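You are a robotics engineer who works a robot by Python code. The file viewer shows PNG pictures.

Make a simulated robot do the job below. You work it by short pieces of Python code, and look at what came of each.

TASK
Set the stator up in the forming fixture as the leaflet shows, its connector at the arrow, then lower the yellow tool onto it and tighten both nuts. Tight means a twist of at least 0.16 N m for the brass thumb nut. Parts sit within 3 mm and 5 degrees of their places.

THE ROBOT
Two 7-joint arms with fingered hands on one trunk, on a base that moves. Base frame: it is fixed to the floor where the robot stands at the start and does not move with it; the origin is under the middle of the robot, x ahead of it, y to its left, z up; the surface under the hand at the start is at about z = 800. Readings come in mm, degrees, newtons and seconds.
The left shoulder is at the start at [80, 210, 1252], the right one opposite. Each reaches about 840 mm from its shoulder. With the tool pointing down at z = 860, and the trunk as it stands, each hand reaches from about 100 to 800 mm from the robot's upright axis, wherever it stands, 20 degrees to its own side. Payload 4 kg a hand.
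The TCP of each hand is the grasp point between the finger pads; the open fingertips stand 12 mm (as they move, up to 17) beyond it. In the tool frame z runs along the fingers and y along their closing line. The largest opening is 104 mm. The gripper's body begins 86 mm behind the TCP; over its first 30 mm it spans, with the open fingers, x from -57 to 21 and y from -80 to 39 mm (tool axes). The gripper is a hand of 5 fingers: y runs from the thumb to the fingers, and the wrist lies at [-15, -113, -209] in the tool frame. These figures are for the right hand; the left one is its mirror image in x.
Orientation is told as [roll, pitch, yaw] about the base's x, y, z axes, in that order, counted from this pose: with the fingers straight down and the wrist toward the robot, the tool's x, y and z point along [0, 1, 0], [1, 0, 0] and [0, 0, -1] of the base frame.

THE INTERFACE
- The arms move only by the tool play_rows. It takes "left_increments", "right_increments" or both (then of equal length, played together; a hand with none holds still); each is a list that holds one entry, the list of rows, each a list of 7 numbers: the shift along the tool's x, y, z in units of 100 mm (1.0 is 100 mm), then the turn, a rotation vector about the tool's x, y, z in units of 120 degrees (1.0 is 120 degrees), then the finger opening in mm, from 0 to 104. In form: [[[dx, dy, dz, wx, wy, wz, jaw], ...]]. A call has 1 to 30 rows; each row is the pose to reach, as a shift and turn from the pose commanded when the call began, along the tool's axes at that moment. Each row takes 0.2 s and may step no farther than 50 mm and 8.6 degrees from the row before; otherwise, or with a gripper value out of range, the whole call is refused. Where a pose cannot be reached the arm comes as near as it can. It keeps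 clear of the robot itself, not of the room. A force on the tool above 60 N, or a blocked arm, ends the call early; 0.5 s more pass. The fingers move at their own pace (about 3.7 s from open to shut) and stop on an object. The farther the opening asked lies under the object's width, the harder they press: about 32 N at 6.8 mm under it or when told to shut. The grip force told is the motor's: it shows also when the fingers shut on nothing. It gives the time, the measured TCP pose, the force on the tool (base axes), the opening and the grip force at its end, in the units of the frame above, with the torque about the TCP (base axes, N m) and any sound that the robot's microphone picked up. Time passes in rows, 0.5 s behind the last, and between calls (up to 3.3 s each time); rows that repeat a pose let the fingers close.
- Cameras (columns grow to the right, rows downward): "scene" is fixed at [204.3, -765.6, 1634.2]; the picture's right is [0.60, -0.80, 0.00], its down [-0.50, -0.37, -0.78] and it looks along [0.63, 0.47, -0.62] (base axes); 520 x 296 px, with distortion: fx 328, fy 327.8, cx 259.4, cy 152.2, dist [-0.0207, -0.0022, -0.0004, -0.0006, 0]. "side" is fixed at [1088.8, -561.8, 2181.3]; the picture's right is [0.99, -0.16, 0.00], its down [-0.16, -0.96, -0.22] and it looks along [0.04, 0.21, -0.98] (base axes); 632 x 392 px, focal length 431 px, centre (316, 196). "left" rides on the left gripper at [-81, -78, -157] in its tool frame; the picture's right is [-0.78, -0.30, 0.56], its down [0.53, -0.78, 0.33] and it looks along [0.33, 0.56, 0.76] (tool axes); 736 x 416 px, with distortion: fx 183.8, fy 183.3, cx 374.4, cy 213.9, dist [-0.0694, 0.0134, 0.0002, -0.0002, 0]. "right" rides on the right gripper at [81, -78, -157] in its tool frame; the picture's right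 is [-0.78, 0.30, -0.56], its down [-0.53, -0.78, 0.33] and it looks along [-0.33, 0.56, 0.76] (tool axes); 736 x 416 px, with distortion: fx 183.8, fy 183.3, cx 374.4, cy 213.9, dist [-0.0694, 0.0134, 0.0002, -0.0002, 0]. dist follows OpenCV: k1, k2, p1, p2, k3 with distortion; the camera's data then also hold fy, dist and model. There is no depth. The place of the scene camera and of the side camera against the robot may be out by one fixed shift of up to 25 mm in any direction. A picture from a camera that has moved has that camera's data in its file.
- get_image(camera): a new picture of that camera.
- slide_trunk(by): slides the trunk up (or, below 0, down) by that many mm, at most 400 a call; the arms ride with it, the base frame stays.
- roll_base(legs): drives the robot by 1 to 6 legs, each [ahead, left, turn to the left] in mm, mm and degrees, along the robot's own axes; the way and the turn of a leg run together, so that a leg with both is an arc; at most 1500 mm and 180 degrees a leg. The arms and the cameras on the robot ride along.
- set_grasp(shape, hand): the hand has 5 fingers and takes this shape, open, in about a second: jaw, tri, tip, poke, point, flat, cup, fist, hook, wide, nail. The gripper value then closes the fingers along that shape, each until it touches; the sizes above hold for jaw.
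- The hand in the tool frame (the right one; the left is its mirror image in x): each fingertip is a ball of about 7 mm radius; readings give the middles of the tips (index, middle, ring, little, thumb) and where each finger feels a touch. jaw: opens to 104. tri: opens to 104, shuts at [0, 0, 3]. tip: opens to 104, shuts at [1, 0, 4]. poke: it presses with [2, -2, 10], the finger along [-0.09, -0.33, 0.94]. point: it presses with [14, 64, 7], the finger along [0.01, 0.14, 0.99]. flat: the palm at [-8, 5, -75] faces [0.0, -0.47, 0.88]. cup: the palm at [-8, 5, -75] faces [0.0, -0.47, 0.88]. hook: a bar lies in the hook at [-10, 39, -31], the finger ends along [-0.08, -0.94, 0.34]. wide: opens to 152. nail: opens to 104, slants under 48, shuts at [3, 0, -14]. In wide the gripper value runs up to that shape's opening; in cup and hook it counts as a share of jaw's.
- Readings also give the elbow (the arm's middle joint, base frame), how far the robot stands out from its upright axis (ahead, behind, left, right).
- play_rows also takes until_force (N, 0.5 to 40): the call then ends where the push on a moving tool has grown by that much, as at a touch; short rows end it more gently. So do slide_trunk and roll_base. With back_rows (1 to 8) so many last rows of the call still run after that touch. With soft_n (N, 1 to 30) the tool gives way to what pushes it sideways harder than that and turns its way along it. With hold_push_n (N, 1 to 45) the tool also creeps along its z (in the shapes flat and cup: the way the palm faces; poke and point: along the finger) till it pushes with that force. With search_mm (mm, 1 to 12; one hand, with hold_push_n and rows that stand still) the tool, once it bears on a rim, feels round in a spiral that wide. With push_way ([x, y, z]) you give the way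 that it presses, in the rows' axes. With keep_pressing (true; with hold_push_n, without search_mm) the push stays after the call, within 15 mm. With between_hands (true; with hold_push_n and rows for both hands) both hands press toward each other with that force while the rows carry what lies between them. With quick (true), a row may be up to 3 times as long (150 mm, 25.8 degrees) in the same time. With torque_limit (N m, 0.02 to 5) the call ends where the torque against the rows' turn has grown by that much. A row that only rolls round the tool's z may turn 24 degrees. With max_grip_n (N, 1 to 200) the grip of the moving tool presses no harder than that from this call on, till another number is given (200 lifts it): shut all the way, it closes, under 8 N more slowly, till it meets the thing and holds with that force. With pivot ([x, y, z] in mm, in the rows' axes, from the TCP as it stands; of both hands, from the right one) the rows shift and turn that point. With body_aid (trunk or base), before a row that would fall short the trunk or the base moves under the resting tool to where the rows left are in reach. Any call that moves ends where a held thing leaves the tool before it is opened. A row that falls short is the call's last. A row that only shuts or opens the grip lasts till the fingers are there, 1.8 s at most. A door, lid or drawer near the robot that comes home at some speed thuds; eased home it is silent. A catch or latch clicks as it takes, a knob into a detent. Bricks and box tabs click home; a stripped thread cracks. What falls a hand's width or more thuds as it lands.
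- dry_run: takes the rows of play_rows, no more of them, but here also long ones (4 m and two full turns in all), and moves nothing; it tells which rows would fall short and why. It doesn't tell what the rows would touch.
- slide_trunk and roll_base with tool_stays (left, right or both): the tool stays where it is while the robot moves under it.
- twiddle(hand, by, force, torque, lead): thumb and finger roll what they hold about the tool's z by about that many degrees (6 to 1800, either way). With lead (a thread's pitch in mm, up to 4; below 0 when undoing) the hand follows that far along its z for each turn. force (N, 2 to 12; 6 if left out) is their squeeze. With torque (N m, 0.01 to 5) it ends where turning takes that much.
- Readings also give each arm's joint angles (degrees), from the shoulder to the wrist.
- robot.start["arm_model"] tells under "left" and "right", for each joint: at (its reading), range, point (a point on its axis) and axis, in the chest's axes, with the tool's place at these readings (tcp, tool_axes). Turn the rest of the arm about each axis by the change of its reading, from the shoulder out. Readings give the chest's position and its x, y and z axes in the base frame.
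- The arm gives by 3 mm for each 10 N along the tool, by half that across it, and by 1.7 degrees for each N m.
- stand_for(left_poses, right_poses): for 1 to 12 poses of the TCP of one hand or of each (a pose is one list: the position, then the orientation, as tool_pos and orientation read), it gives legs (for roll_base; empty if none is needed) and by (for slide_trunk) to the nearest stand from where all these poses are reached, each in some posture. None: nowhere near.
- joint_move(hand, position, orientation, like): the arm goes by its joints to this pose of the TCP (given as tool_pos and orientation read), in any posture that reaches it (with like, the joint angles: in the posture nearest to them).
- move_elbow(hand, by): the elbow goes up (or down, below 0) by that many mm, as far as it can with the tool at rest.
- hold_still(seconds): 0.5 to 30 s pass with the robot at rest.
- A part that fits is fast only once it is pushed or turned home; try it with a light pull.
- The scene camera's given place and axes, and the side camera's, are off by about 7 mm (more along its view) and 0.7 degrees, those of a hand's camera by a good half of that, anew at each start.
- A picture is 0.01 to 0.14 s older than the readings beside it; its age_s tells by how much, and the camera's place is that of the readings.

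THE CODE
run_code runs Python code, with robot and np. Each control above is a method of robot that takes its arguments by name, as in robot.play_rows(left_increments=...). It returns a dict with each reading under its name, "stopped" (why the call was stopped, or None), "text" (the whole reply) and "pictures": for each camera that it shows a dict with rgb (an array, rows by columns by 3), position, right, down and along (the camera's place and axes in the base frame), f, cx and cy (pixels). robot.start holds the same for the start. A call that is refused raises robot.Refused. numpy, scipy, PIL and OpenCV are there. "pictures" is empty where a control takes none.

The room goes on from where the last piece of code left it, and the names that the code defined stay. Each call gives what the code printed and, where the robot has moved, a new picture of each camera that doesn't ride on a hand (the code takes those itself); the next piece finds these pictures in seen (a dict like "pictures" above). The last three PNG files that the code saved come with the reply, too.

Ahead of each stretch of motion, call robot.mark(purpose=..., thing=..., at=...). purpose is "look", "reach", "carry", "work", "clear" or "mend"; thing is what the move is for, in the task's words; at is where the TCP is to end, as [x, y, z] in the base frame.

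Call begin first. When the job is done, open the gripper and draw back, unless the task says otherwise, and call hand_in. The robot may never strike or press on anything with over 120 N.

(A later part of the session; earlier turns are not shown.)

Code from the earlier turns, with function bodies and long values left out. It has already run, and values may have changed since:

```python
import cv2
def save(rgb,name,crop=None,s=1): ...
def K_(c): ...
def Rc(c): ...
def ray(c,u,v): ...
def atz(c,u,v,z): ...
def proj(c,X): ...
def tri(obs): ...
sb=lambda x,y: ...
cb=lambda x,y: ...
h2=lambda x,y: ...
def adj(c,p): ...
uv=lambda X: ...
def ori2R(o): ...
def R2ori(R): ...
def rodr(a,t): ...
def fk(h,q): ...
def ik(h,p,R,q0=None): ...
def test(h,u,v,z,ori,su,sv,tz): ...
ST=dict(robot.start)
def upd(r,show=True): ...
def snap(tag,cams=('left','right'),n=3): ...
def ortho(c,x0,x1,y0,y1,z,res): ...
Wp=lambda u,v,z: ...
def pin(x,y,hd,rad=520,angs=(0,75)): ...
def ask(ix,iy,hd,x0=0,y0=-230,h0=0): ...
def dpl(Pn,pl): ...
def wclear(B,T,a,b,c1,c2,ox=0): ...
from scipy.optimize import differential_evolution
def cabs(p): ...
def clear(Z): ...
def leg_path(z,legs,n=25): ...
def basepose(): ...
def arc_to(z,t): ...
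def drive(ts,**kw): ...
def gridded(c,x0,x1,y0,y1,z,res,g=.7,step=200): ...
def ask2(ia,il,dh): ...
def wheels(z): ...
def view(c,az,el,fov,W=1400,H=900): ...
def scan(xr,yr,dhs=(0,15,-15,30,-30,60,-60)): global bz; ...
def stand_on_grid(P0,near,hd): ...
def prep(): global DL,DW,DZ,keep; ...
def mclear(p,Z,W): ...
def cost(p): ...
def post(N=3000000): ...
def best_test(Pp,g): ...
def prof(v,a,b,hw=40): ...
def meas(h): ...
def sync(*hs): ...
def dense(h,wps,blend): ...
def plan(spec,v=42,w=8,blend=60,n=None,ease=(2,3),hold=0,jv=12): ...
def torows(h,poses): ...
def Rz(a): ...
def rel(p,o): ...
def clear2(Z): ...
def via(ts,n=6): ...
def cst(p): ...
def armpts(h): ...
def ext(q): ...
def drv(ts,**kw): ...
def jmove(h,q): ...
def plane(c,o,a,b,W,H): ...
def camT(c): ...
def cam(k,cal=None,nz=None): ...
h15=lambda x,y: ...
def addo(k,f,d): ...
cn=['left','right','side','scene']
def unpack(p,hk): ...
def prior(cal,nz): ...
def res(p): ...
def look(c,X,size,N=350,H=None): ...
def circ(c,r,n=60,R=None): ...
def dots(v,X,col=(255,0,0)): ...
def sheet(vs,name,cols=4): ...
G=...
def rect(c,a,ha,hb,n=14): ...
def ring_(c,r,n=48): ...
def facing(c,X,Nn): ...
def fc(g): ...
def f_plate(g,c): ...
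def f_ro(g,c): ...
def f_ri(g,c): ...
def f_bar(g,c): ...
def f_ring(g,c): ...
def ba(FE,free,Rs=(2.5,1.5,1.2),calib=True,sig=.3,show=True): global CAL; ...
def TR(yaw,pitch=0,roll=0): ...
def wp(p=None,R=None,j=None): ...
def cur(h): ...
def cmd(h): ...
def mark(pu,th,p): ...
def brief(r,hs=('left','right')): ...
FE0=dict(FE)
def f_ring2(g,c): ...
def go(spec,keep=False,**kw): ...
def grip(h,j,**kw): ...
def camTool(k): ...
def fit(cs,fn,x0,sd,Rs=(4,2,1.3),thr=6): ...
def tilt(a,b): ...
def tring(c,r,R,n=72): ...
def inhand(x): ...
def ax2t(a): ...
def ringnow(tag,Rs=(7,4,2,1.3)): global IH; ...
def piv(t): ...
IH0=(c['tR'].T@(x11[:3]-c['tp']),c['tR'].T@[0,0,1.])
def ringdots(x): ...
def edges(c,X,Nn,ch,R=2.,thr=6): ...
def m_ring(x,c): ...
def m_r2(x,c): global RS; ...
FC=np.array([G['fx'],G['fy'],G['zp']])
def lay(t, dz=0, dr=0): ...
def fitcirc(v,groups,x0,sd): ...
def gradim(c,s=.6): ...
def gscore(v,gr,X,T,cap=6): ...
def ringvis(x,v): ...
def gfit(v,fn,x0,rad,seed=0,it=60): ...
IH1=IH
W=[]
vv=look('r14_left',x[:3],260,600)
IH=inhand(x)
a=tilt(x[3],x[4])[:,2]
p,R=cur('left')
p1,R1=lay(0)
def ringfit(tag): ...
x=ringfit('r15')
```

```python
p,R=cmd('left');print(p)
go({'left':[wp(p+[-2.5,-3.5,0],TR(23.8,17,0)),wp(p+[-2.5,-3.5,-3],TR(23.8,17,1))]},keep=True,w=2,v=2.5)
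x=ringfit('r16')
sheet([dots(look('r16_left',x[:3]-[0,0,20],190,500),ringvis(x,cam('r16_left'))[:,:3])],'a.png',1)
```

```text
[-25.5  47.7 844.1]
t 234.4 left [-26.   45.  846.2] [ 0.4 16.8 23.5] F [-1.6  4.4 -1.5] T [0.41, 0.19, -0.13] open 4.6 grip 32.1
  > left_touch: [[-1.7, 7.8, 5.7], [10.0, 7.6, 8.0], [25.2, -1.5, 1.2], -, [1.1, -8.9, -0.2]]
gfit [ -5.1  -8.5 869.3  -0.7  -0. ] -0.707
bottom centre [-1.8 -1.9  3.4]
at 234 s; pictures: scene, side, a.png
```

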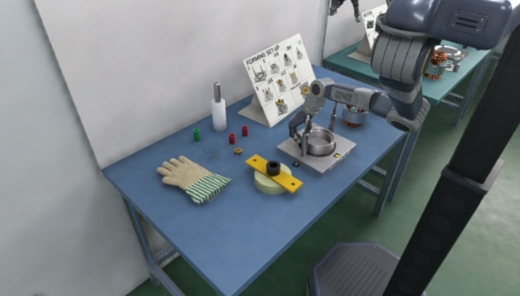

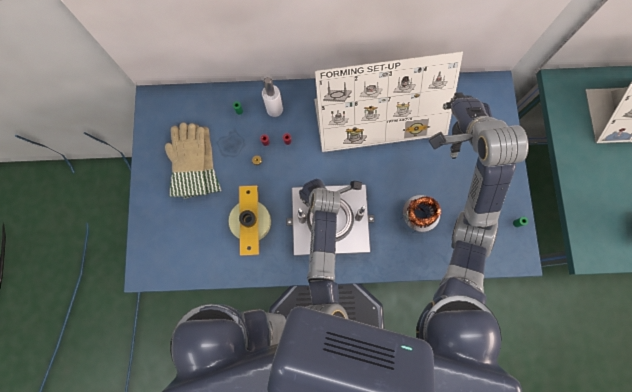

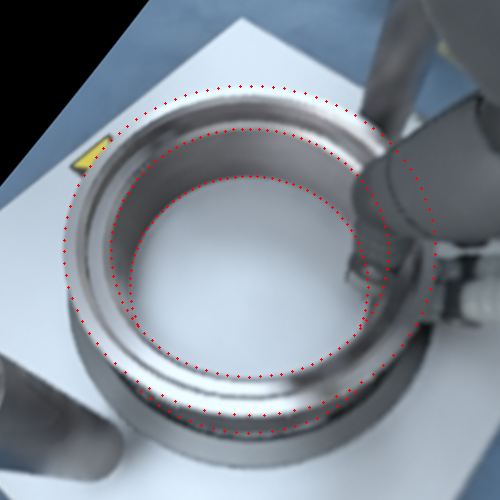

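```python
mark('clear','steel ring',[-200,-90,1070])
p,R=cmd('left')
go({'left':[wp(p+[0,1,0],None,26)]},keep=True,jv=1000,ease=(0,0),hold=2)
p,R=cur('left')
go({'left':[wp(p+[0,0,120],R,30),wp([-40,20,1075],TR(15,0),40),wp([-200,-90,1070],TR(0),60)]},blend=45)
snap('u0',('left','right','side','scene'),6)
x=np.r_[FC+[0,0,46],0,0]
def gfitm(vs,fn,x0,rad,it=60):
    grs=[gradim(v,1.5) for v in vs]
    def f(x):return -np.mean([gscore(v,gr,*np.split(fn(x,v),2,1)).mean() for v,gr in zip(vs,grs)])
    s=differential_evolution(f,list(zip(np.array(x0)-rad,np.array(x0)+rad)),seed=0,maxiter=it,popsize=12,tol=1e-3);print('gfit',np.round(s.x,1).tolist(),round(s.fun,3));return s.x
vs=[look('u0_'+k,x[:3]-[0,0,20],200,400) for k in cn];x=gfitm(vs,ringvis,x,np.array([5,5,7,4,4]));RC=x[:3];print(RC-FC)
sheet([dots(v,ringvis(x,v)[::2,:3]) for v in vs],'a.png',4)
```

```text
t 235.5 left [-26.1  42.5 846.5] [ 0.6 16.7 23.5] F [-0.8 -5.   9.4] T [0.08, 0.05, 0.02] open 27.4 grip 0.1
  > left_mean force: [-0.81, 0.2, 5.93]
  > left_touch: [[-7.0, 17.2, 10.5], [9.3, 19.1, 9.8], -, -, -]
  > right_mean force: [-0.1, 0.13, 0.13]
ENDED EARLY/OFF ['left']
t 238.7 left [-178.5  -76.2 1067.6] [0.3 0.3 2. ] F [ 0.8 -0.2  0.1] T [0.02, -0.01, 0.03] open 58.2 grip 0.0
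  > left hand out of reach, approached as far as the arm can: row 12 (row 12: joint 5, 7 at its end (1 is at the shoulder); short by 10.0 mm and 1.0 degrees)
gfit [-1.7, -8.9, 867.0, 0.4, 1.3] -0.598
[ 1.6 -1.8 45.1]
at 239 s; pictures: scene, side, a.png
```

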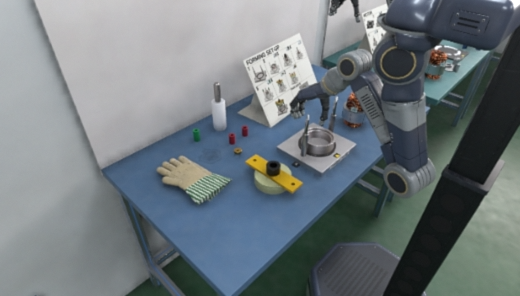

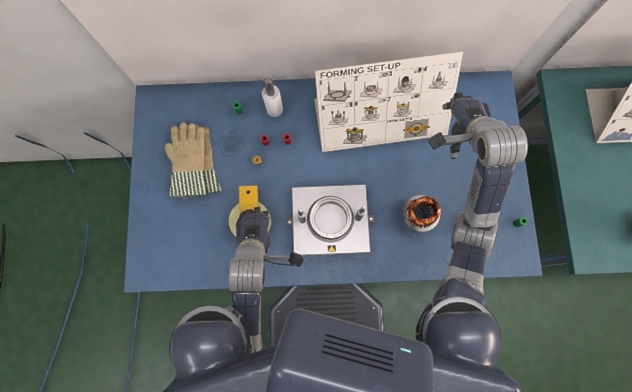

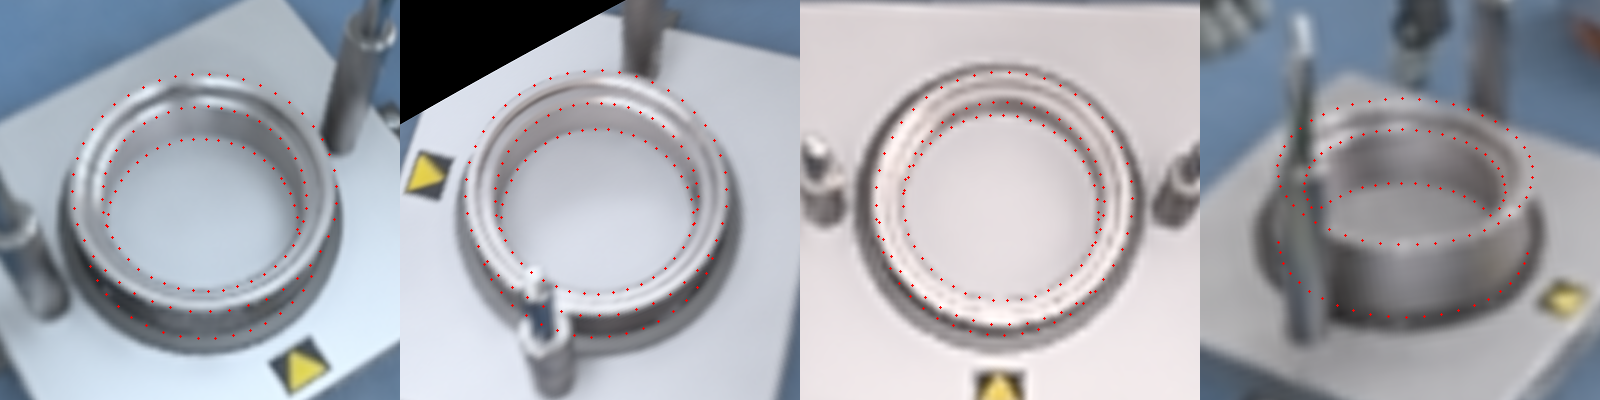

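```python
print(ST['left_joint angles'])
FE=dict(FE0)
def f_ro2(g,c):
    X,Nn,ch=f_ro(g,c);return X,Nn,ch
for k in('u0_left','u0_right','r13_left','r14_left','r15_left','r16_left'):FE[k]=[f_plate]
FE['u0_left']=[f_plate,f_bar]
FREE=[k for k in G if k[0] not in 'sq'];ba(FE,FREE,Rs=(2.5,1.2))
FC=fc(G);vs=[look('u0_'+k,RC-[0,0,20],200,400) for k in cn];x=gfitm(vs,ringvis,np.r_[RC,0,0],np.array([4,4,4,3,3]));RC=x[:3];print(RC-FC)
def statvis(x,v):
    o=v['position'];c=np.r_[x[:2],x[2]];X,NT=tring(c,x[3],np.eye(3),90);d=o-c;d[2]=0;dl=np.linalg.norm(d);d/=dl
    m=(NT[:,:3]@d>-.45)
    X2,NT2=tring(np.r_[x[:2],x[4]],x[3],np.eye(3),90);m2=(NT2[:,:3]@d>.75)&(dl>150)
    return np.vstack([np.c_[X,NT[:,3:]][m],np.c_[X2,NT2[:,3:]][m2]])
kk=('t1_left','t0_left','s4_scene','t2_right','t1_right','s4_side','t0_right','s1_left')
vs=[look(k,[271,-12,870],190,400) for k in kk];xs=gfitm(vs,statvis,[271,-12,878,56,830],np.array([8,8,12,4,12]))
sheet([dots(v,statvis(xs,v)[::2,:3]) for v in vs],'a.png',4)
```

```text
[15.6, -15.4, -30.8, 144.2, 163.7, 94.0, -172.9]
medres {'s4_side': 0.08, 's4_scene': 0.15, 's0_right': 0.18, 's1_left': 0.13, 's1_right': 0.18, 't0_left': 0.15, 't0_right': 0.19, 't1_left': 0.08, 't1_right': 0.16, 't2_left': 0.15, 't2_right': 0.18, 's0_left': 0.21, 'r0_left': 0.17, 'u0_left': 0.07, 'u0_right': 0.07, 'r13_left': 0.07, 'r14_left': 0.12, 'r15_left': 0.12, 'r16_left': 0.1}
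{'left': [-1.2, -3.88, -0.05, 0.34, -0.32, 0.1], 'right': [-2.11, -0.53, -0.21, -0.15, -0.4, 0.02], 'side': [2.33, -10.23, -15.62, 0.19, 0.74, 0.07], 'scene': [-2.42, -5.82, -15.25, -0.93, 0.29, 0.06]}
{'fx': -3.6, 'fy': -6.2, 'fa': 0.1, 'zp': 823.0, 'pa': 118.1, 'pb': 107.9, 'ro': 74.0, 'ri': 64.3, 'hr': 6.3, 'cx': -0.1, 'cy': 0.1, 'tx': -257.2, 'ty': -1.7, 'ta': 90.6, 'tz': 845.9, 'tl': 108.0, 'tw': 28.2, 'th': 88.0, 'thr': 6.0, 'rx': -550.3, 'ry': -71.8, 'rz': 844.1, 'rr': 63.6, 'tt': 7.2}
gfit [-2.6, -8.8, 867.1, 0.9, 0.8] -0.607
[ 1.  -2.6 44.1]
gfit [270.8, -8.9, 880.3, 56.5, 831.6] -0.497
at 239 s; pictures: a.png
```

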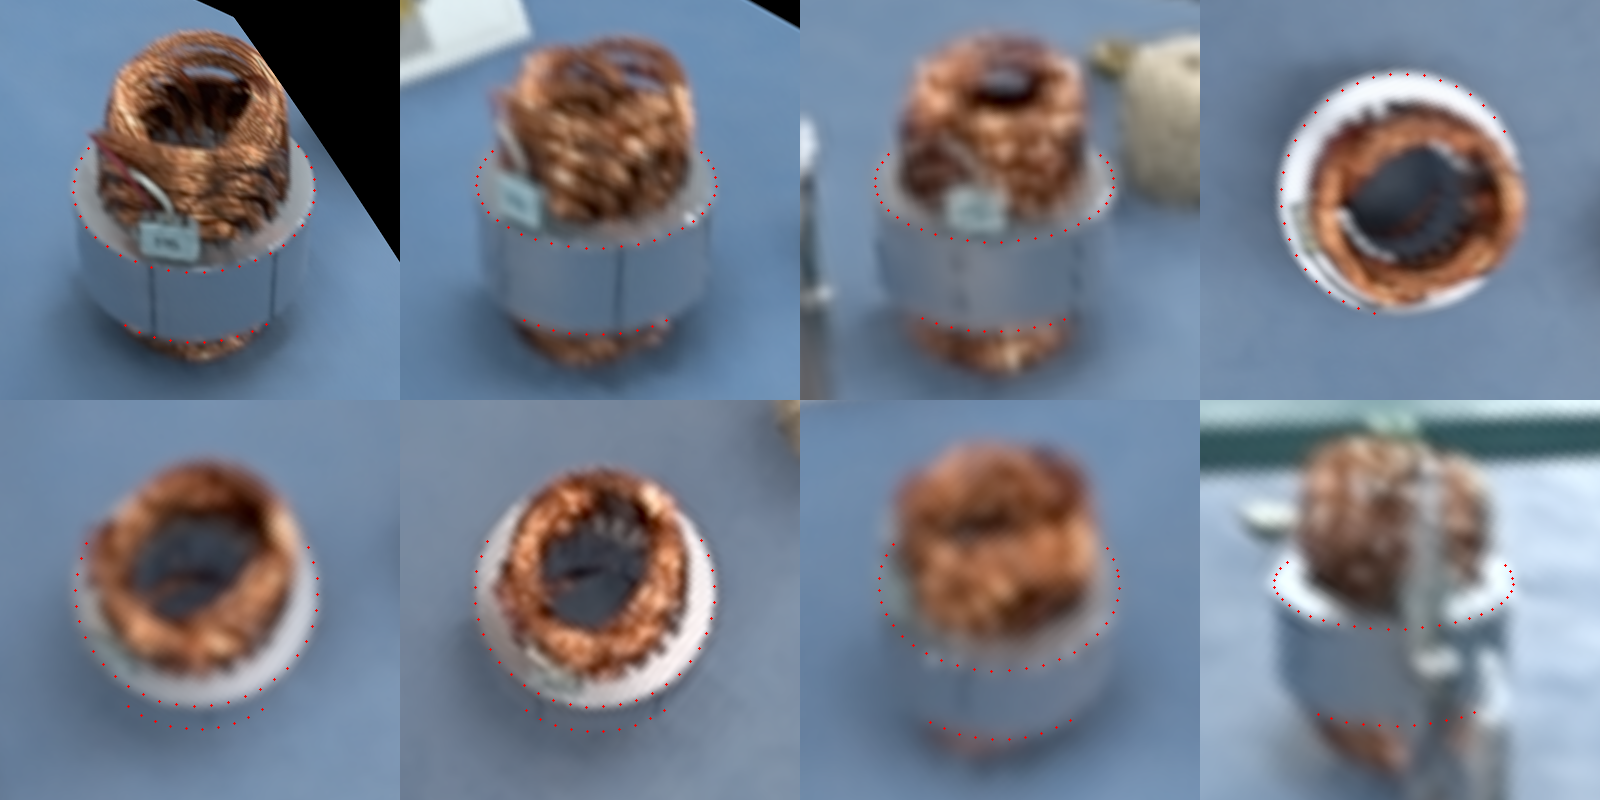

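```python
def orthoT(k,c,half,z,res=.3):
    im=np.ascontiguousarray((255*(ortho(cam(k),c[0]-half,c[0]+half,c[1]-half,c[1]+half,z,res)/255)**.8).astype(np.uint8));N=im.shape[0];D=1e6
    return dict(rgb=im,position=np.array([c[0],c[1],z+D]),right=np.array([1.,0,0]),down=np.array([0,-1.,0]),along=np.array([0,0,-1.]),f=D/res,cx=half/res,cy=half/res)
Rs_=TR(-37);ps=np.r_[xs[:2],955]-Rs_@[-2,0,0]
mark('reach','stator',ps-[0,0,58])
go({'right':[wp(ps+[0,0,90],Rs_),wp(ps,Rs_,104)]},blend=80)
snap('v0',('right',),4);print(ST['right_joint angles'])
vv=look('v0_right',[xs[0],xs[1],890],180,500)
sheet([dots(dots(vv,statvis(xs,vv)[::2,:3]),circ(np.r_[xs[:2],925],44,40),(0,255,0))]+[dots(orthoT(k,FC,80,867.5,.32),circ(FC,63.2)) for k in('u0_left','u0_side')],'a.png',3)
```

```text
t 241.1 right [266.8  -9.6 954.9] [  0.    0.  -36.9] F [ 0.6  0.1 -0.2] T [-0.03, -0.0, 0.0] open 103.6 grip 0.1
[40.2, -13.9, -28.6, 117.9, -21.1, -71.2, 23.2]
at 241 s; pictures: scene, side, a.png
```

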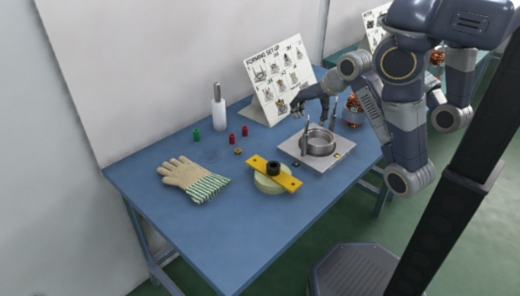

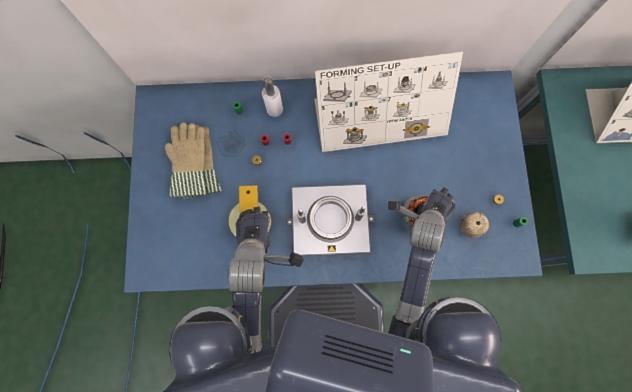

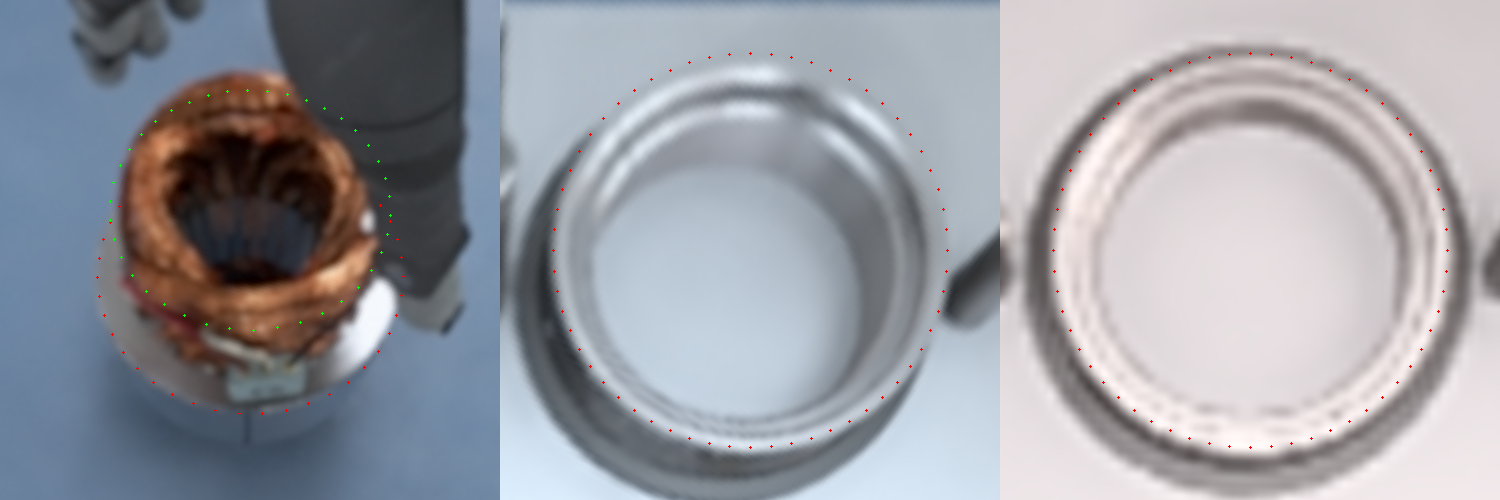

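```python
ps=np.r_[xs[:2],897]-Rs_@[-1,0,0]
go({'right':[wp(ps,Rs_,104)]},v=18)
snap('v1',('right',),2);vv=look('v1_right',[xs[0],xs[1],890],180,400)
E=statvis(xs,vv);sc=gscore(vv,gradim(vv,1.5),E[:,:3],E[:,3:]).mean();print('score',sc)
cu=lambda v,X:np.mean([(lambda c:c[0]>c[2]+15)(v['rgb'][int(p[1]),int(p[0])].astype(int)) for p in proj(v,X)])
fr=cu(vv,circ(np.r_[xs[:2],922],35,40));print('copper',fr)
if 'right_touch' not in ST['text'] and fr>.5:
    grip('right',0,max_grip_n=200)
    if ST['right_finger_force']>20:
        mark('carry','stator',FC+[0,0,100])
        go({'right':[wp(cur('right')[0]+[0,0,12])]},v=3,hold=1);print(ST['right_fingertips'])
snap('v2',('right',),3)
sheet([dots(vv,E[::2,:3]),dots(look('v2_right',[xs[0],xs[1],890],180,400),E[::2,:3])],'a.png',2)
```

```text
t 242.8 right [271.8  -6.6 902. ] [  0.2  -0.6 -37. ] F [-0.4  2.1 10. ] T [0.09, -0.02, 0.04] open 98.8 grip 0.0
  > right_touch: [[8.3, 40.1, -36.2], -, -, -, [2.8, -46.6, -29.9]]
score 0.29600557478260425
copper 0.575
at 243 s; pictures: scene, side, a.png
```

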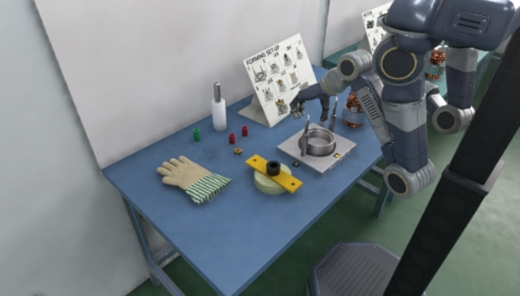

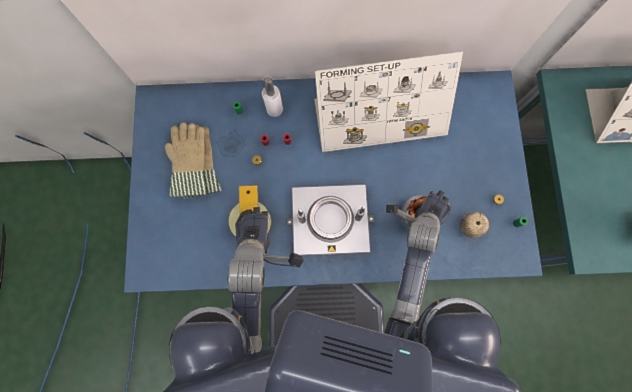

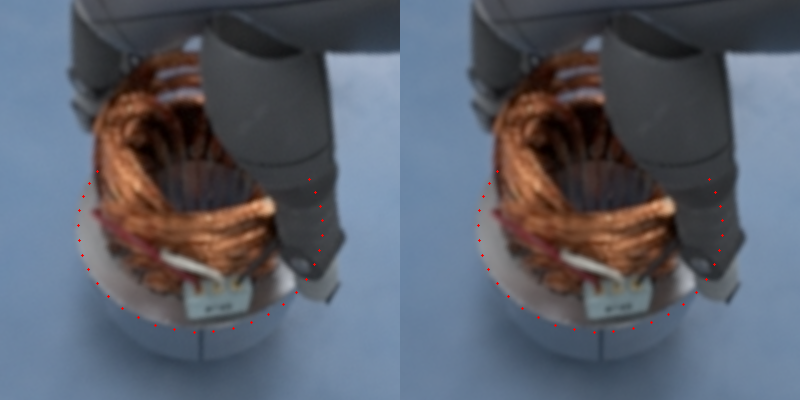

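```python
p,R=cur('right');ps=p+R@[0,-2.5,-13]
go({'right':[wp(ps-[0,0,3],Rs_,100)]},v=8)
grip('right',0,max_grip_n=200)
if ST['right_finger_force']>20:
    mark('carry','stator',FC+[0,0,100])
    for i in range(2):
        r=go({'right':[wp(cmd('right')[0]+[0,0,7])]},keep=True,v=3,ease=(0,0),hold=1);print(ST['right_fingertips'])
        if r['stopped'] or ST['right_ft_force'][2]>-7:break
snap('v2',('right',),3)
sheet([dots(look('v2_right',[xs[0],xs[1],890],180,400),E[::2,:3])],'a.png',1)
```

```text
t 244.1 right [269.5  -7.4 905.9] [ -0.4   0.4 -36.8] F [1.7 2.6 1.2] T [-0.05, 0.02, 0.05] open 101.4 grip 0.1
  > right_touch: [[7.1, 45.9, -24.9], -, -, -, -]
t 245.6 right [270.1  -9.  907.1] [ -0.3   0.3 -36.9] F [-0.4 -0.3  2.6] T [0.08, -0.07, -0.01] open 89.7 grip 32.2
  > left_mean force: [0.15, -0.11, -0.1]
  > right_mean force: [0.88, 1.93, 1.55]
  > right_touch: [[7.3, 46.8, -23.1], [-9.6, 48.1, 4.0], -, -, [1.8, -41.5, -22.4]]
[[6.8, 59.0, 2.0], [-11.7, 51.9, 4.0], [-26.8, 49.6, -0.4], [-42.7, 51.3, -16.3], [-0.6, -48.4, 3.5]]
t 246.6 right [269.7  -9.7 909.4] [ -0.5   0.7 -36.7] F [ -3.4  -0.5 -10.6] T [0.22, -0.21, 0.07] open 89.3 grip 32.1
  > right_touch: [[8.9, 47.3, -22.6], [-9.8, 48.7, 4.4], -, -, [2.2, -42.7, -20.9]]
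[[6.7, 57.7, 3.2], [-11.7, 51.9, 4.0], [-26.8, 49.6, -0.4], [-42.7, 51.3, -16.3], [0.1, -47.6, 4.3]]
t 247.5 right [270.7  -9.4 916.2] [ -0.4   0.8 -36.7] F [ 2.  -2.  -9.4] T [0.08, -0.1, 0.01] open 90.7 grip 32.1
  > right_touch: [[7.3, 45.6, -14.5], [-10.1, 45.8, 5.2], -, -, [0.0, -42.4, -5.2]]
[[7.0, 54.8, 4.2], [-11.1, 50.3, 5.4], [-26.8, 49.6, -0.4], [-42.7, 51.3, -16.3], [-0.3, -47.6, 4.0]]
at 248 s; pictures: scene, side, a.png
```

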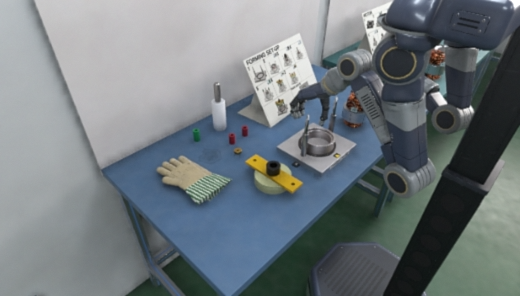

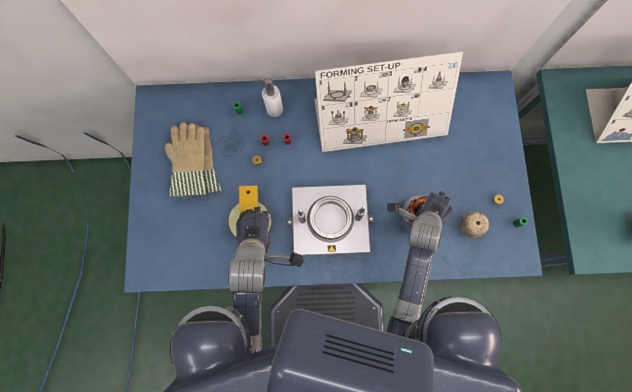

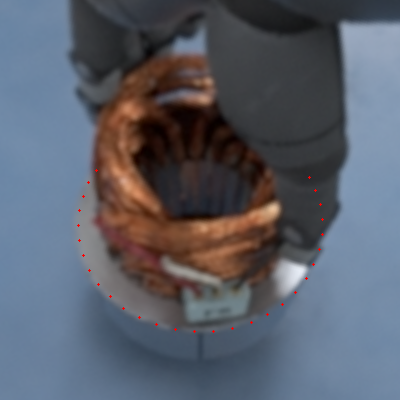

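```python
p0,R0_=cmd('right');c0=np.r_[xs[:2],0];p0=p0-[0,0,2]
mark('work','stator',p0)
spec={'right':[wp(c0+Rz(a)@(p0-c0),Rz(a)@R0_) for a in np.linspace(0,75,6)[1:]]}
go(spec,keep=True,w=7,blend=0);print(ST['right_fingertips'],ST['right_joint angles'])
snap('v3',('left','right','side','scene'),4)
vs=[look('v3_'+k,[xs[0],xs[1],875],190,400) for k in cn];xs2=gfitm(vs[:2],statvis,xs,np.array([12,12,1,.5,1]))
sheet([dots(v,statvis(xs2,v)[::2,:3]) for v in vs],'a.png',4)
```

```text
t 250.6 right [269.1 -10.5 917.5] [-0.2  0.2 37.9] F [ 0.2 -0.5 -5.7] T [-0.0, -0.05, -0.23] open 92.4 grip 31.3
  > right_touch: [[7.3, 47.2, -13.1], [-10.0, 47.3, 4.9], -, -, [-1.3, -40.9, -4.5]]
[[6.4, 56.1, 3.7], [-11.5, 51.0, 4.8], [-26.8, 49.6, -0.4], [-42.7, 51.3, -16.3], [-1.8, -47.0, 3.9]] [39.1, -0.1, -2.7, 101.0, 35.1, -89.3, -71.0]
gfit [269.4, -9.9, 879.4, 56.5, 830.6] -0.537
at 251 s; pictures: scene, side, a.png
```

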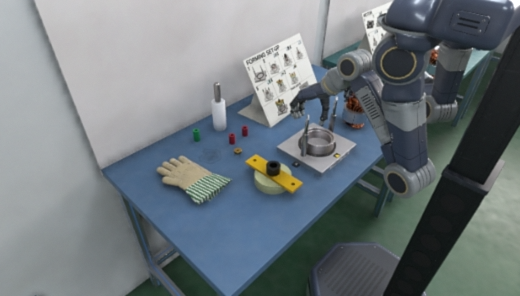

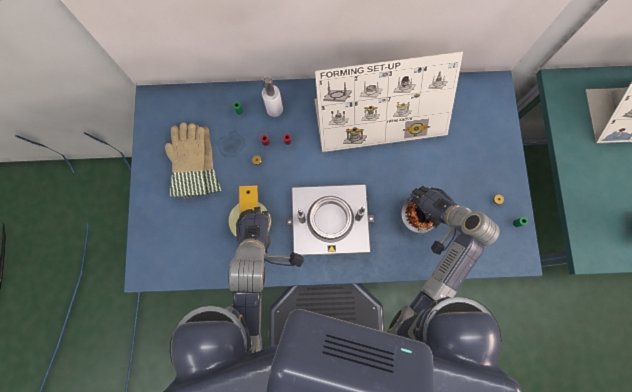

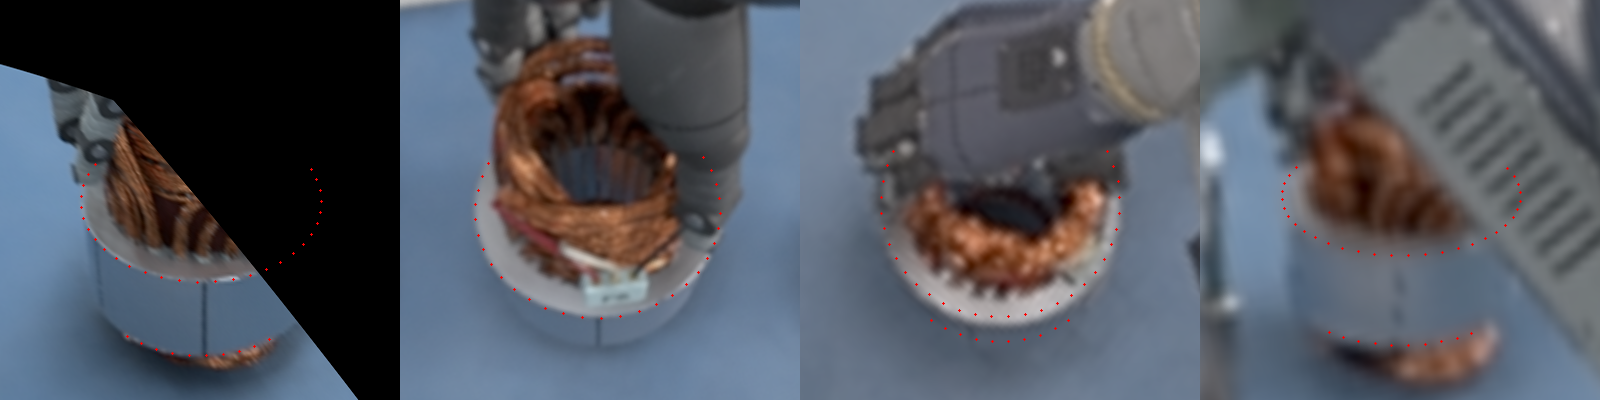

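```python
def conn_ang(v,px,c,r=55):
    D=ray(v,*px);o=v['position'][:2]-c[:2];a=D[:2]@D[:2];b=o@D[:2];t=(-b-np.sqrt(b*b-a*(o@o-r*r)))/a;X=v['position']+t*D
    return round(float(np.degrees(np.arctan2(X[1]-c[1],X[0]-c[0]))%360),1),round(X[2])
print('connector',conn_ang(vs[1],(216,294),xs2),'groove',conn_ang(vs[1],(198.5,332),xs2,56.5),conn_ang(vs[0],(204,318),xs2,56.5))
def sq(h,c,out=0,dz=0):
    a=55 if h=='right' else 235;d=np.array([np.cos(np.radians(a)),np.sin(np.radians(a)),0])
    R=TR(45,0,50) if h=='right' else TR(52,0,-52)
    tip=np.array([6. if h=='right' else -6.,5,4])
    return np.array([c[0],c[1],909+dz])+d*(45+7+out)-R@tip,R
for h in('left','right'):
    for c,dz in((xs2,0),(FC,25)):
        p,R=sq(h,c,0,dz);print(h,p,'z',R[:,2].round(2).tolist(),'wrist',p+R@[15 if h=='left' else -15,-113,-209])
def ikT(h,p,R,q0=None):
    ca=np.array(ST['chest axes']).T;w=wp(p,R);return ik(h,ca.T@(w[0]-ST['chest position']),ca.T@w[1],q0)
for h in('left','right'):
    for c,dz in((xs2,0),([120,-130],90),(FC,25)):print(h,*ikT(h,*sq(h,c,0,dz)))
pL=np.array([-90,-130,1090]);RL=TR(10,0,-15);qL,e=ikT('left',pL,RL);print(qL,e)
```

```text
connector (269.7, 903) groove (262.8, 857) (203.2, 856)
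left [239.3 -61.  906.7] z [0.49, 0.62, -0.62] wrist [ 221.3 -267.6 1023.6]
left [-33.7 -57.3 931.7] z [0.49, 0.62, -0.62] wrist [ -51.8 -263.9 1048.6]
right [307.7  34.  907. ] z [-0.54, -0.54, -0.64] wrist [ 507.6   74.1 1029.8]
right [ 34.6  37.7 932. ] z [-0.54, -0.54, -0.64] wrist [ 234.6   77.8 1054.8]
left [-81.3  36.8  -8.5  35.  -55.9 -82.8 172. ] 0.028886579811967548
left [ 13.3 -22.9 -98.   90.9 -83.2 -91.5 151.1] 0.012163564902435168
left [-43.2 -20.6 -21.   99.9 -69.2 -67.9 153.2] 0.011599524062972193
right [  39.8   52.9   -3.6    8.6   46.  -103.7  -72.6] 0.025065808879782894
right [  77.5   12.2  -53.    91.1   69.6 -115.   -31.9] 0.008049317292424337
right [ 16.   22.1 -14.5  62.4  64.3 -89.9 -33.8] 0.0033808524041219748
[-24.  -15.2 -30.6 147.  -34.1 -99.9  50.5] 4.153795878763086
at 251 s; pictures: none, as the robot has not moved
```

```python
pR,RR=sq('right',xs2,25);pL,RL=sq('left',xs2,25)
mark('reach','stator',sq('right',xs2)[0])
p,R=cur('right')
go({'right':[wp(p,None,104)]},jv=1000,ease=(0,0))
spec={'right':[wp(p+[0,0,70],R),wp(pR+[0,0,130],TR(45,0,35),40)],'left':[wp([-110,-120,1110],TR(25,0,-20),30),wp([120,-130,1090],RL,0)]}
if go(spec,dry=True,blend=35)['text'].startswith('every'):
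    go(spec,blend=35)
    brief(robot.slide_trunk(by=-60))
    print(ST['left_joint angles'],ST['right_joint angles'])
    spec={'right':[wp(pR+[0,0,20],RR,0),wp(*sq('right',xs2,8))],'left':[wp(pL+[-10,-15,15],RL,0),wp(*sq('left',xs2,8))]}
    go(spec,dry=True,blend=20)
```

```text
t 254.5 right [269.2 -12.8 917.9] [-0.1  0.4 38. ] F [-0.4 -0.1 -0.3] T [-0.04, 0.01, 0.0] open 96.4 grip 0.0
  > left_mean force: [0.07, 0.09, 0.07]
  > right_mean force: [0.31, -0.43, 0.01]
dry 12 left hand would fall short: row 1, 2, 3, 4, 5, 6, 7, 8, 9, 10, 11, 12 (row 1: the arm would meet the robot's body; short by 5.0 mm and 2.0 degrees; another posture of the arm reaches the last pose; with body_aid the robot looks for a place from which the rows are in reach)
left fingertips at the last pose, as now bent (base frame): [[1237.0, -456.0, 1091.0], [1229.0, -464.0, 1078.0], [1219.0, -472.0, 1068.0], [1204.0, -485.0, 1064.0], [1285.0, -511.0, 1087.0]]
right fingertips at the last pose, as now bent (base frame): [[1443.0, -286.0, 1041.0], [1454.0, -279.0, 1030.0], [1465.0, -267.0, 1023.0], [1485.0, -256.0, 1030.0], [1519.0, -375.0, 1037.0]]
at 255 s; pictures: scene, side
```

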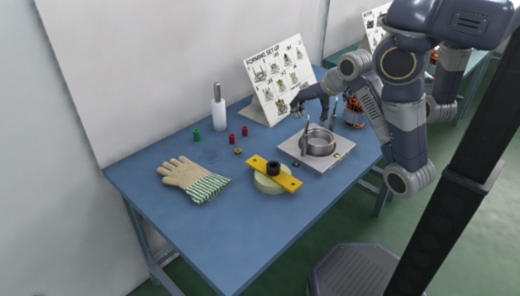

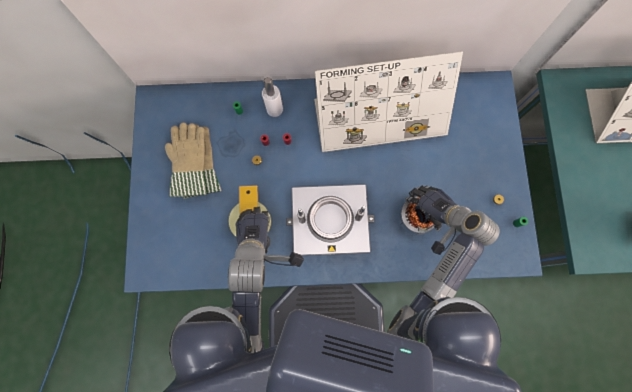

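```python
p,R=cur('right');good=None
for mid in(([-130,-20,1070],TR(20,0,-22)),([-130,0,1065],TR(10,-10,-30)),([-150,0,1060],TR(25,0,-10))):
    spec={'right':[wp(p+[0,0,70],R),wp(pR+[0,0,120],TR(45,0,42),40)],'left':[wp(*mid,35),wp([60,-40,1075],RL,5),wp(pL+[-10,-10,125],RL,0)]}
    if go(spec,dry=True,blend=35)['text'].startswith('every'):good=spec;break
if good:
    go(good,blend=35)
    brief(robot.slide_trunk(by=-60))
    print(ST['left_joint angles'],ST['right_joint angles'],uv(np.array(ST['left_elbow'])),uv(np.array(ST['right_elbow'])))
    spec={'right':[wp(pR+[0,0,15],RR,0),wp(*sq('right',xs2,8))],'left':[wp(pL+[0,0,15],RL,0),wp(*sq('left',xs2,8))]}
    go(spec,dry=True,blend=20)
```

```text
dry 16 left hand would fall short: row 5 (row 5: the arm would meet the robot's body; short by 11.0 mm and 4.0 degrees; no clear posture reaches the last pose from here; it does with the base -100.0 mm ahead and 0.0 to the left; it does with the tool turned by [-13.0, -13.0, -24.0] degrees about the base axes; with body_aid the robot looks for a place from which the rows are in reach)
left fingertips at the last pose, as now bent (base frame): [[1336.0, -430.0, 1033.0], [1328.0, -437.0, 1020.0], [1318.0, -446.0, 1010.0], [1303.0, -458.0, 1006.0], [1384.0, -484.0, 1029.0]]
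right fingertips at the last pose, as now bent (base frame): [[1443.0, -286.0, 1032.0], [1452.0, -279.0, 1019.0], [1463.0, -269.0, 1011.0], [1484.0, -256.0, 1015.0], [1519.0, -376.0, 1027.0]]
dry 17 left hand would fall short: row 1, 2, 3, 4, 5, 6, 7, 8, 9, 10, 11, 12, 13, 14 (row 1: joint 5, 7 at its end (1 is at the shoulder); short by 4.0 mm and 2.0 degrees; no clear posture reaches the last pose from here; it does with the base -100.0 mm ahead and 0.0 to the left; it does with the tool turned by [-13.0, -13.0, -24.0] degrees about the base axes; with body_aid the robot looks for a place from which the rows are in reach)
left fingertips at the last pose, as now bent (base frame): [[1336.0, -430.0, 1033.0], [1328.0, -437.0, 1020.0], [1318.0, -446.0, 1010.0], [1303.0, -458.0, 1006.0], [1384.0, -484.0, 1029.0]]
right fingertips at the last pose, as now bent (base frame): [[1443.0, -286.0, 1032.0], [1452.0, -279.0, 1019.0], [1463.0, -269.0, 1011.0], [1484.0, -256.0, 1015.0], [1519.0, -376.0, 1027.0]]
dry 16 every row is in reach
left fingertips at the last pose, as now bent (base frame): [[1336.0, -430.0, 1033.0], [1328.0, -437.0, 1020.0], [1318.0, -446.0, 1010.0], [1303.0, -458.0, 1006.0], [1384.0, -484.0, 1029.0]]
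right fingertips at the last pose, as now bent (base frame): [[1443.0, -286.0, 1032.0], [1452.0, -279.0, 1019.0], [1463.0, -269.0, 1011.0], [1484.0, -256.0, 1015.0], [1519.0, -376.0, 1027.0]]
t 259.5 right [ 323.5   56.4 1029.5] [42.2  0.2 45. ] F [ 0.3 -0.3  0.4] T [0.01, 0.01, 0.02] open 41.1 grip 0.1
t 259.5 left [ 211.2  -92.5 1030.6] [-51.7   0.1  51.9] F [-1.  -0.2 -0.4] T [-0.02, -0.02, -0.01] open 0.0 grip 3.3
t 260.8 left [209.2 -92.8 972.8] [-51.8   0.1  51.9] F [-0.6 -0.1 -0.1] T [0.0, -0.02, 0.01] open 0.2 grip 29.0
t 260.8 right [323.9  55.3 970.1] [42.   0.  44.9] F [ 0.4 -0.2 -0.3] T [0.02, -0.01, 0.02] open 41.0 grip 0.0
[-69.6, 31.9, -30.7, 70.5, 134.2, 106.6, -25.6] [48.1, 48.7, -21.2, 47.0, 66.8, -115.3, -49.2] [-100.3 -251.1 1027.9] [ 352.9 -174.1 1080. ]
dry 7 every row is in reach
left fingertips at the last pose, as now bent (base frame): [[1387.0, -432.0, 909.0], [1377.0, -439.0, 893.0], [1368.0, -448.0, 884.0], [1353.0, -460.0, 880.0], [1384.0, -442.0, 904.0]]
right fingertips at the last pose, as now bent (base frame): [[1449.0, -325.0, 908.0], [1458.0, -318.0, 895.0], [1468.0, -309.0, 886.0], [1482.0, -297.0, 882.0], [1487.0, -365.0, 904.0]]
at 261 s; pictures: scene, side
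```

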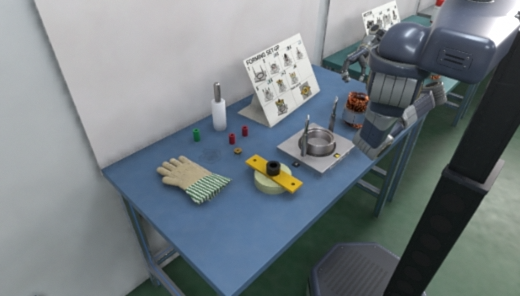

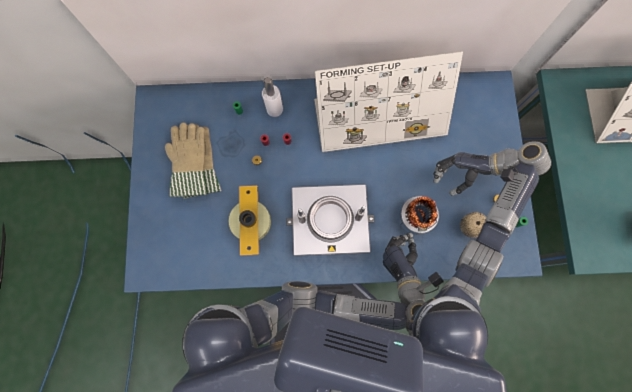

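```python
snap('v4',('left','right'),3)
vs=[look('v4_'+k,[xs[0],xs[1],875],190,400) for k in cn[:2]];xs2=gfitm(vs,statvis,xs2,np.array([6,6,2,.5,2]))
spec={'right':[wp(pR+[0,0,15],RR,0),wp(*sq('right',xs2,3))],'left':[wp(pL+[0,0,15],RL,0),wp(*sq('left',xs2,3))]}
go(spec,blend=20,v=15,jv=5.5,hold=1);print(ST['left_fingertips'],ST['right_fingertips'])
snap('v5',('left','right'),3)
sheet([dots(v,statvis(xs2,v)[::2,:3]) for v in vs+[look('v5_'+k,[xs[0],xs[1],875],190,400) for k in cn[:2]]],'a.png',4)
def both(*ds):return {h:[wp(cur(h)[0]+d) for d in ds] for h in('left','right')}
go(both([0,0,55],[-272,2,55],[-272,2,25]),dry=True,blend=10);
```

```text
gfit [268.8, -10.3, 879.8, 56.1, 832.5] -0.542
t 263.9 right [308.4  36.4 906.3] [49.9 -0.1 45.2] F [0.1 0.4 0.8] T [0.02, 0.02, 0.02] open 0.3 grip 3.0
t 263.9 left [236.  -63.3 906.3] [-52.1   0.   52.5] F [-1.1 -1.2  0.2] T [0.01, -0.01, 0.02] open 2.1 grip 0.1
  > left_touch: [[-10.5, 5.2, 10.8], -, -, -, -]
[[-7.2, 1.6, 4.1], [10.6, 2.5, 3.9], [26.6, 3.4, -0.4], [42.3, 6.1, -13.0], [2.6, -14.7, 1.4]] [[7.0, 0.7, 3.4], [-12.1, 4.2, 4.6], [-26.4, 3.1, 0.0], [-43.6, 5.2, -12.4], [-2.4, 1.9, -0.2]]
dry 11 every row is in reach
left fingertips at the last pose, as now bent (base frame): [[1120.0, -392.0, 933.0], [1111.0, -399.0, 919.0], [1101.0, -408.0, 909.0], [1086.0, -420.0, 905.0], [1125.0, -408.0, 927.0]]
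right fingertips at the last pose, as now bent (base frame): [[1191.0, -314.0, 934.0], [1199.0, -304.0, 920.0], [1209.0, -298.0, 910.0], [1223.0, -283.0, 907.0], [1198.0, -307.0, 931.0]]
at 264 s; pictures: scene, side, a.png
```

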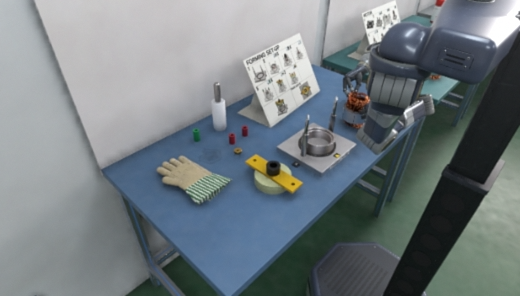

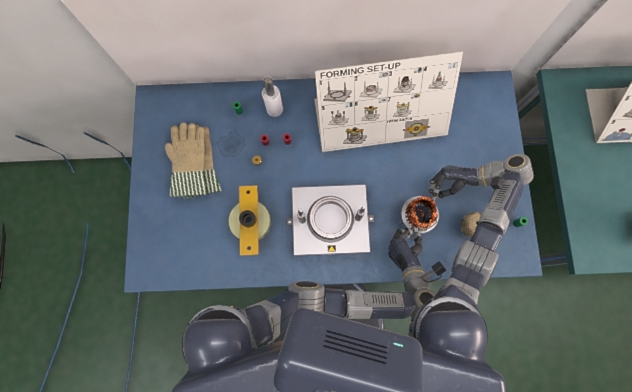

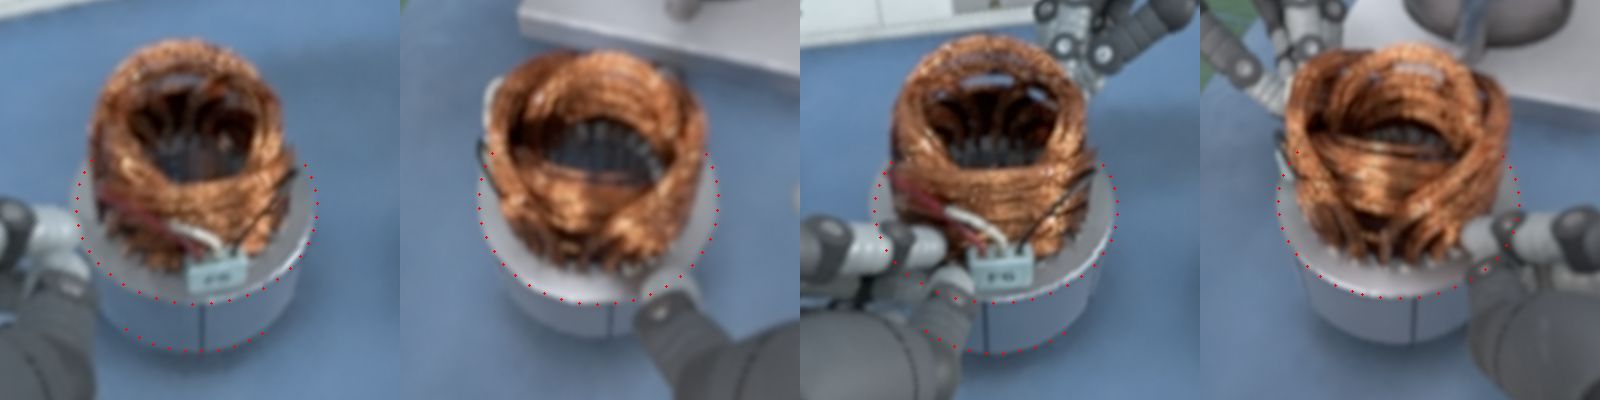

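```python
def sqgo(ds,F=40,**kw):
    sync();pr_,Rr0=meas('right');mid=(pr_+meas('left')[0])/2
    r=go(both(*ds),hold_push_n=F,between_hands=True,pivot=[float(x) for x in Rr0.T@(mid-pr_)],**kw)
    print(ST['left_fingertips'],ST['right_fingertips']);return r
mark('carry','stator',sq('right',FC,0,25)[0])
r=sqgo([[0,0,0]],n=6)
if not r['stopped'] and np.linalg.norm(ST['left_ft_force'])>28:r=sqgo([[0,0,16]],v=4,hold=1)
snap('v6',('left','right'),3)
vs=[look('v6_'+k,[xs[0],xs[1],885],190,400) for k in cn[:2]];xs3=gfitm(vs,statvis,xs2+[0,0,8,0,8],np.array([10,10,10,.5,10]))
sheet([dots(v,statvis(xs3,v)[::2,:3]) for v in vs],'a.png',2)
```

```text
t 265.8 left [243.8 -57.7 902.7] [-51.3  -0.2  51.7] F [-15.7 -24.8   0.4] T [-0.02, 0.12, -0.33] open 0.0 grip 29.8
t 265.8 right [303.6  32.1 909.1] [48.8 -0.4 44.2] F [13.5 27.4 -4.2] T [-0.08, -0.02, -0.11] open 0.3 grip 2.8
  > left_mean force: [-21.07, -18.64, 3.26]
  > left_touch: [[-4.4, -14.3, -1.7], -, -, -, -]
  > right_mean force: [15.73, 21.06, -4.73]
  > right_touch: [[12.4, -0.7, 9.7], -, -, -, -]
[[-3.2, -14.2, -3.8], [11.6, 5.3, 4.5], [26.6, 3.4, -0.4], [42.3, 6.1, -13.0], [6.1, -2.7, 1.3]] [[6.9, -3.3, 1.9], [-11.6, 6.2, 4.6], [-26.4, 3.1, 0.0], [-43.6, 5.2, -12.4], [-4.8, -2.4, -1.9]]
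t 268.1 left [246.  -53.1 911.4] [-50.    0.1  52.6] F [-14.1 -31.5 -12.5] T [-0.41, 0.1, 0.25] open 0.0 grip 23.7
t 268.1 right [299.8  29.9 923.6] [48.5 -0.3 42.7] F [14.2 32.4 -0.9] T [0.06, -0.2, -0.75] open 0.3 grip 5.2
  > right_touch: [[6.7, 22.4, 11.2], -, -, -, [-5.5, -2.5, 6.7]]
[[-3.8, -13.2, -3.8], [8.8, 5.0, 2.6], [26.6, 3.4, -0.4], [42.3, 6.1, -13.0], [4.0, 0.5, -0.2]] [[3.7, 21.9, 7.6], [-11.8, 4.4, 4.2], [-27.2, 0.1, 1.4], [-41.9, 1.9, -11.8], [-5.4, -1.9, -0.7]]
gfit [264.9, -4.6, 882.3, 55.8, 832.3] -0.551
at 268 s; pictures: scene, side, a.png
```

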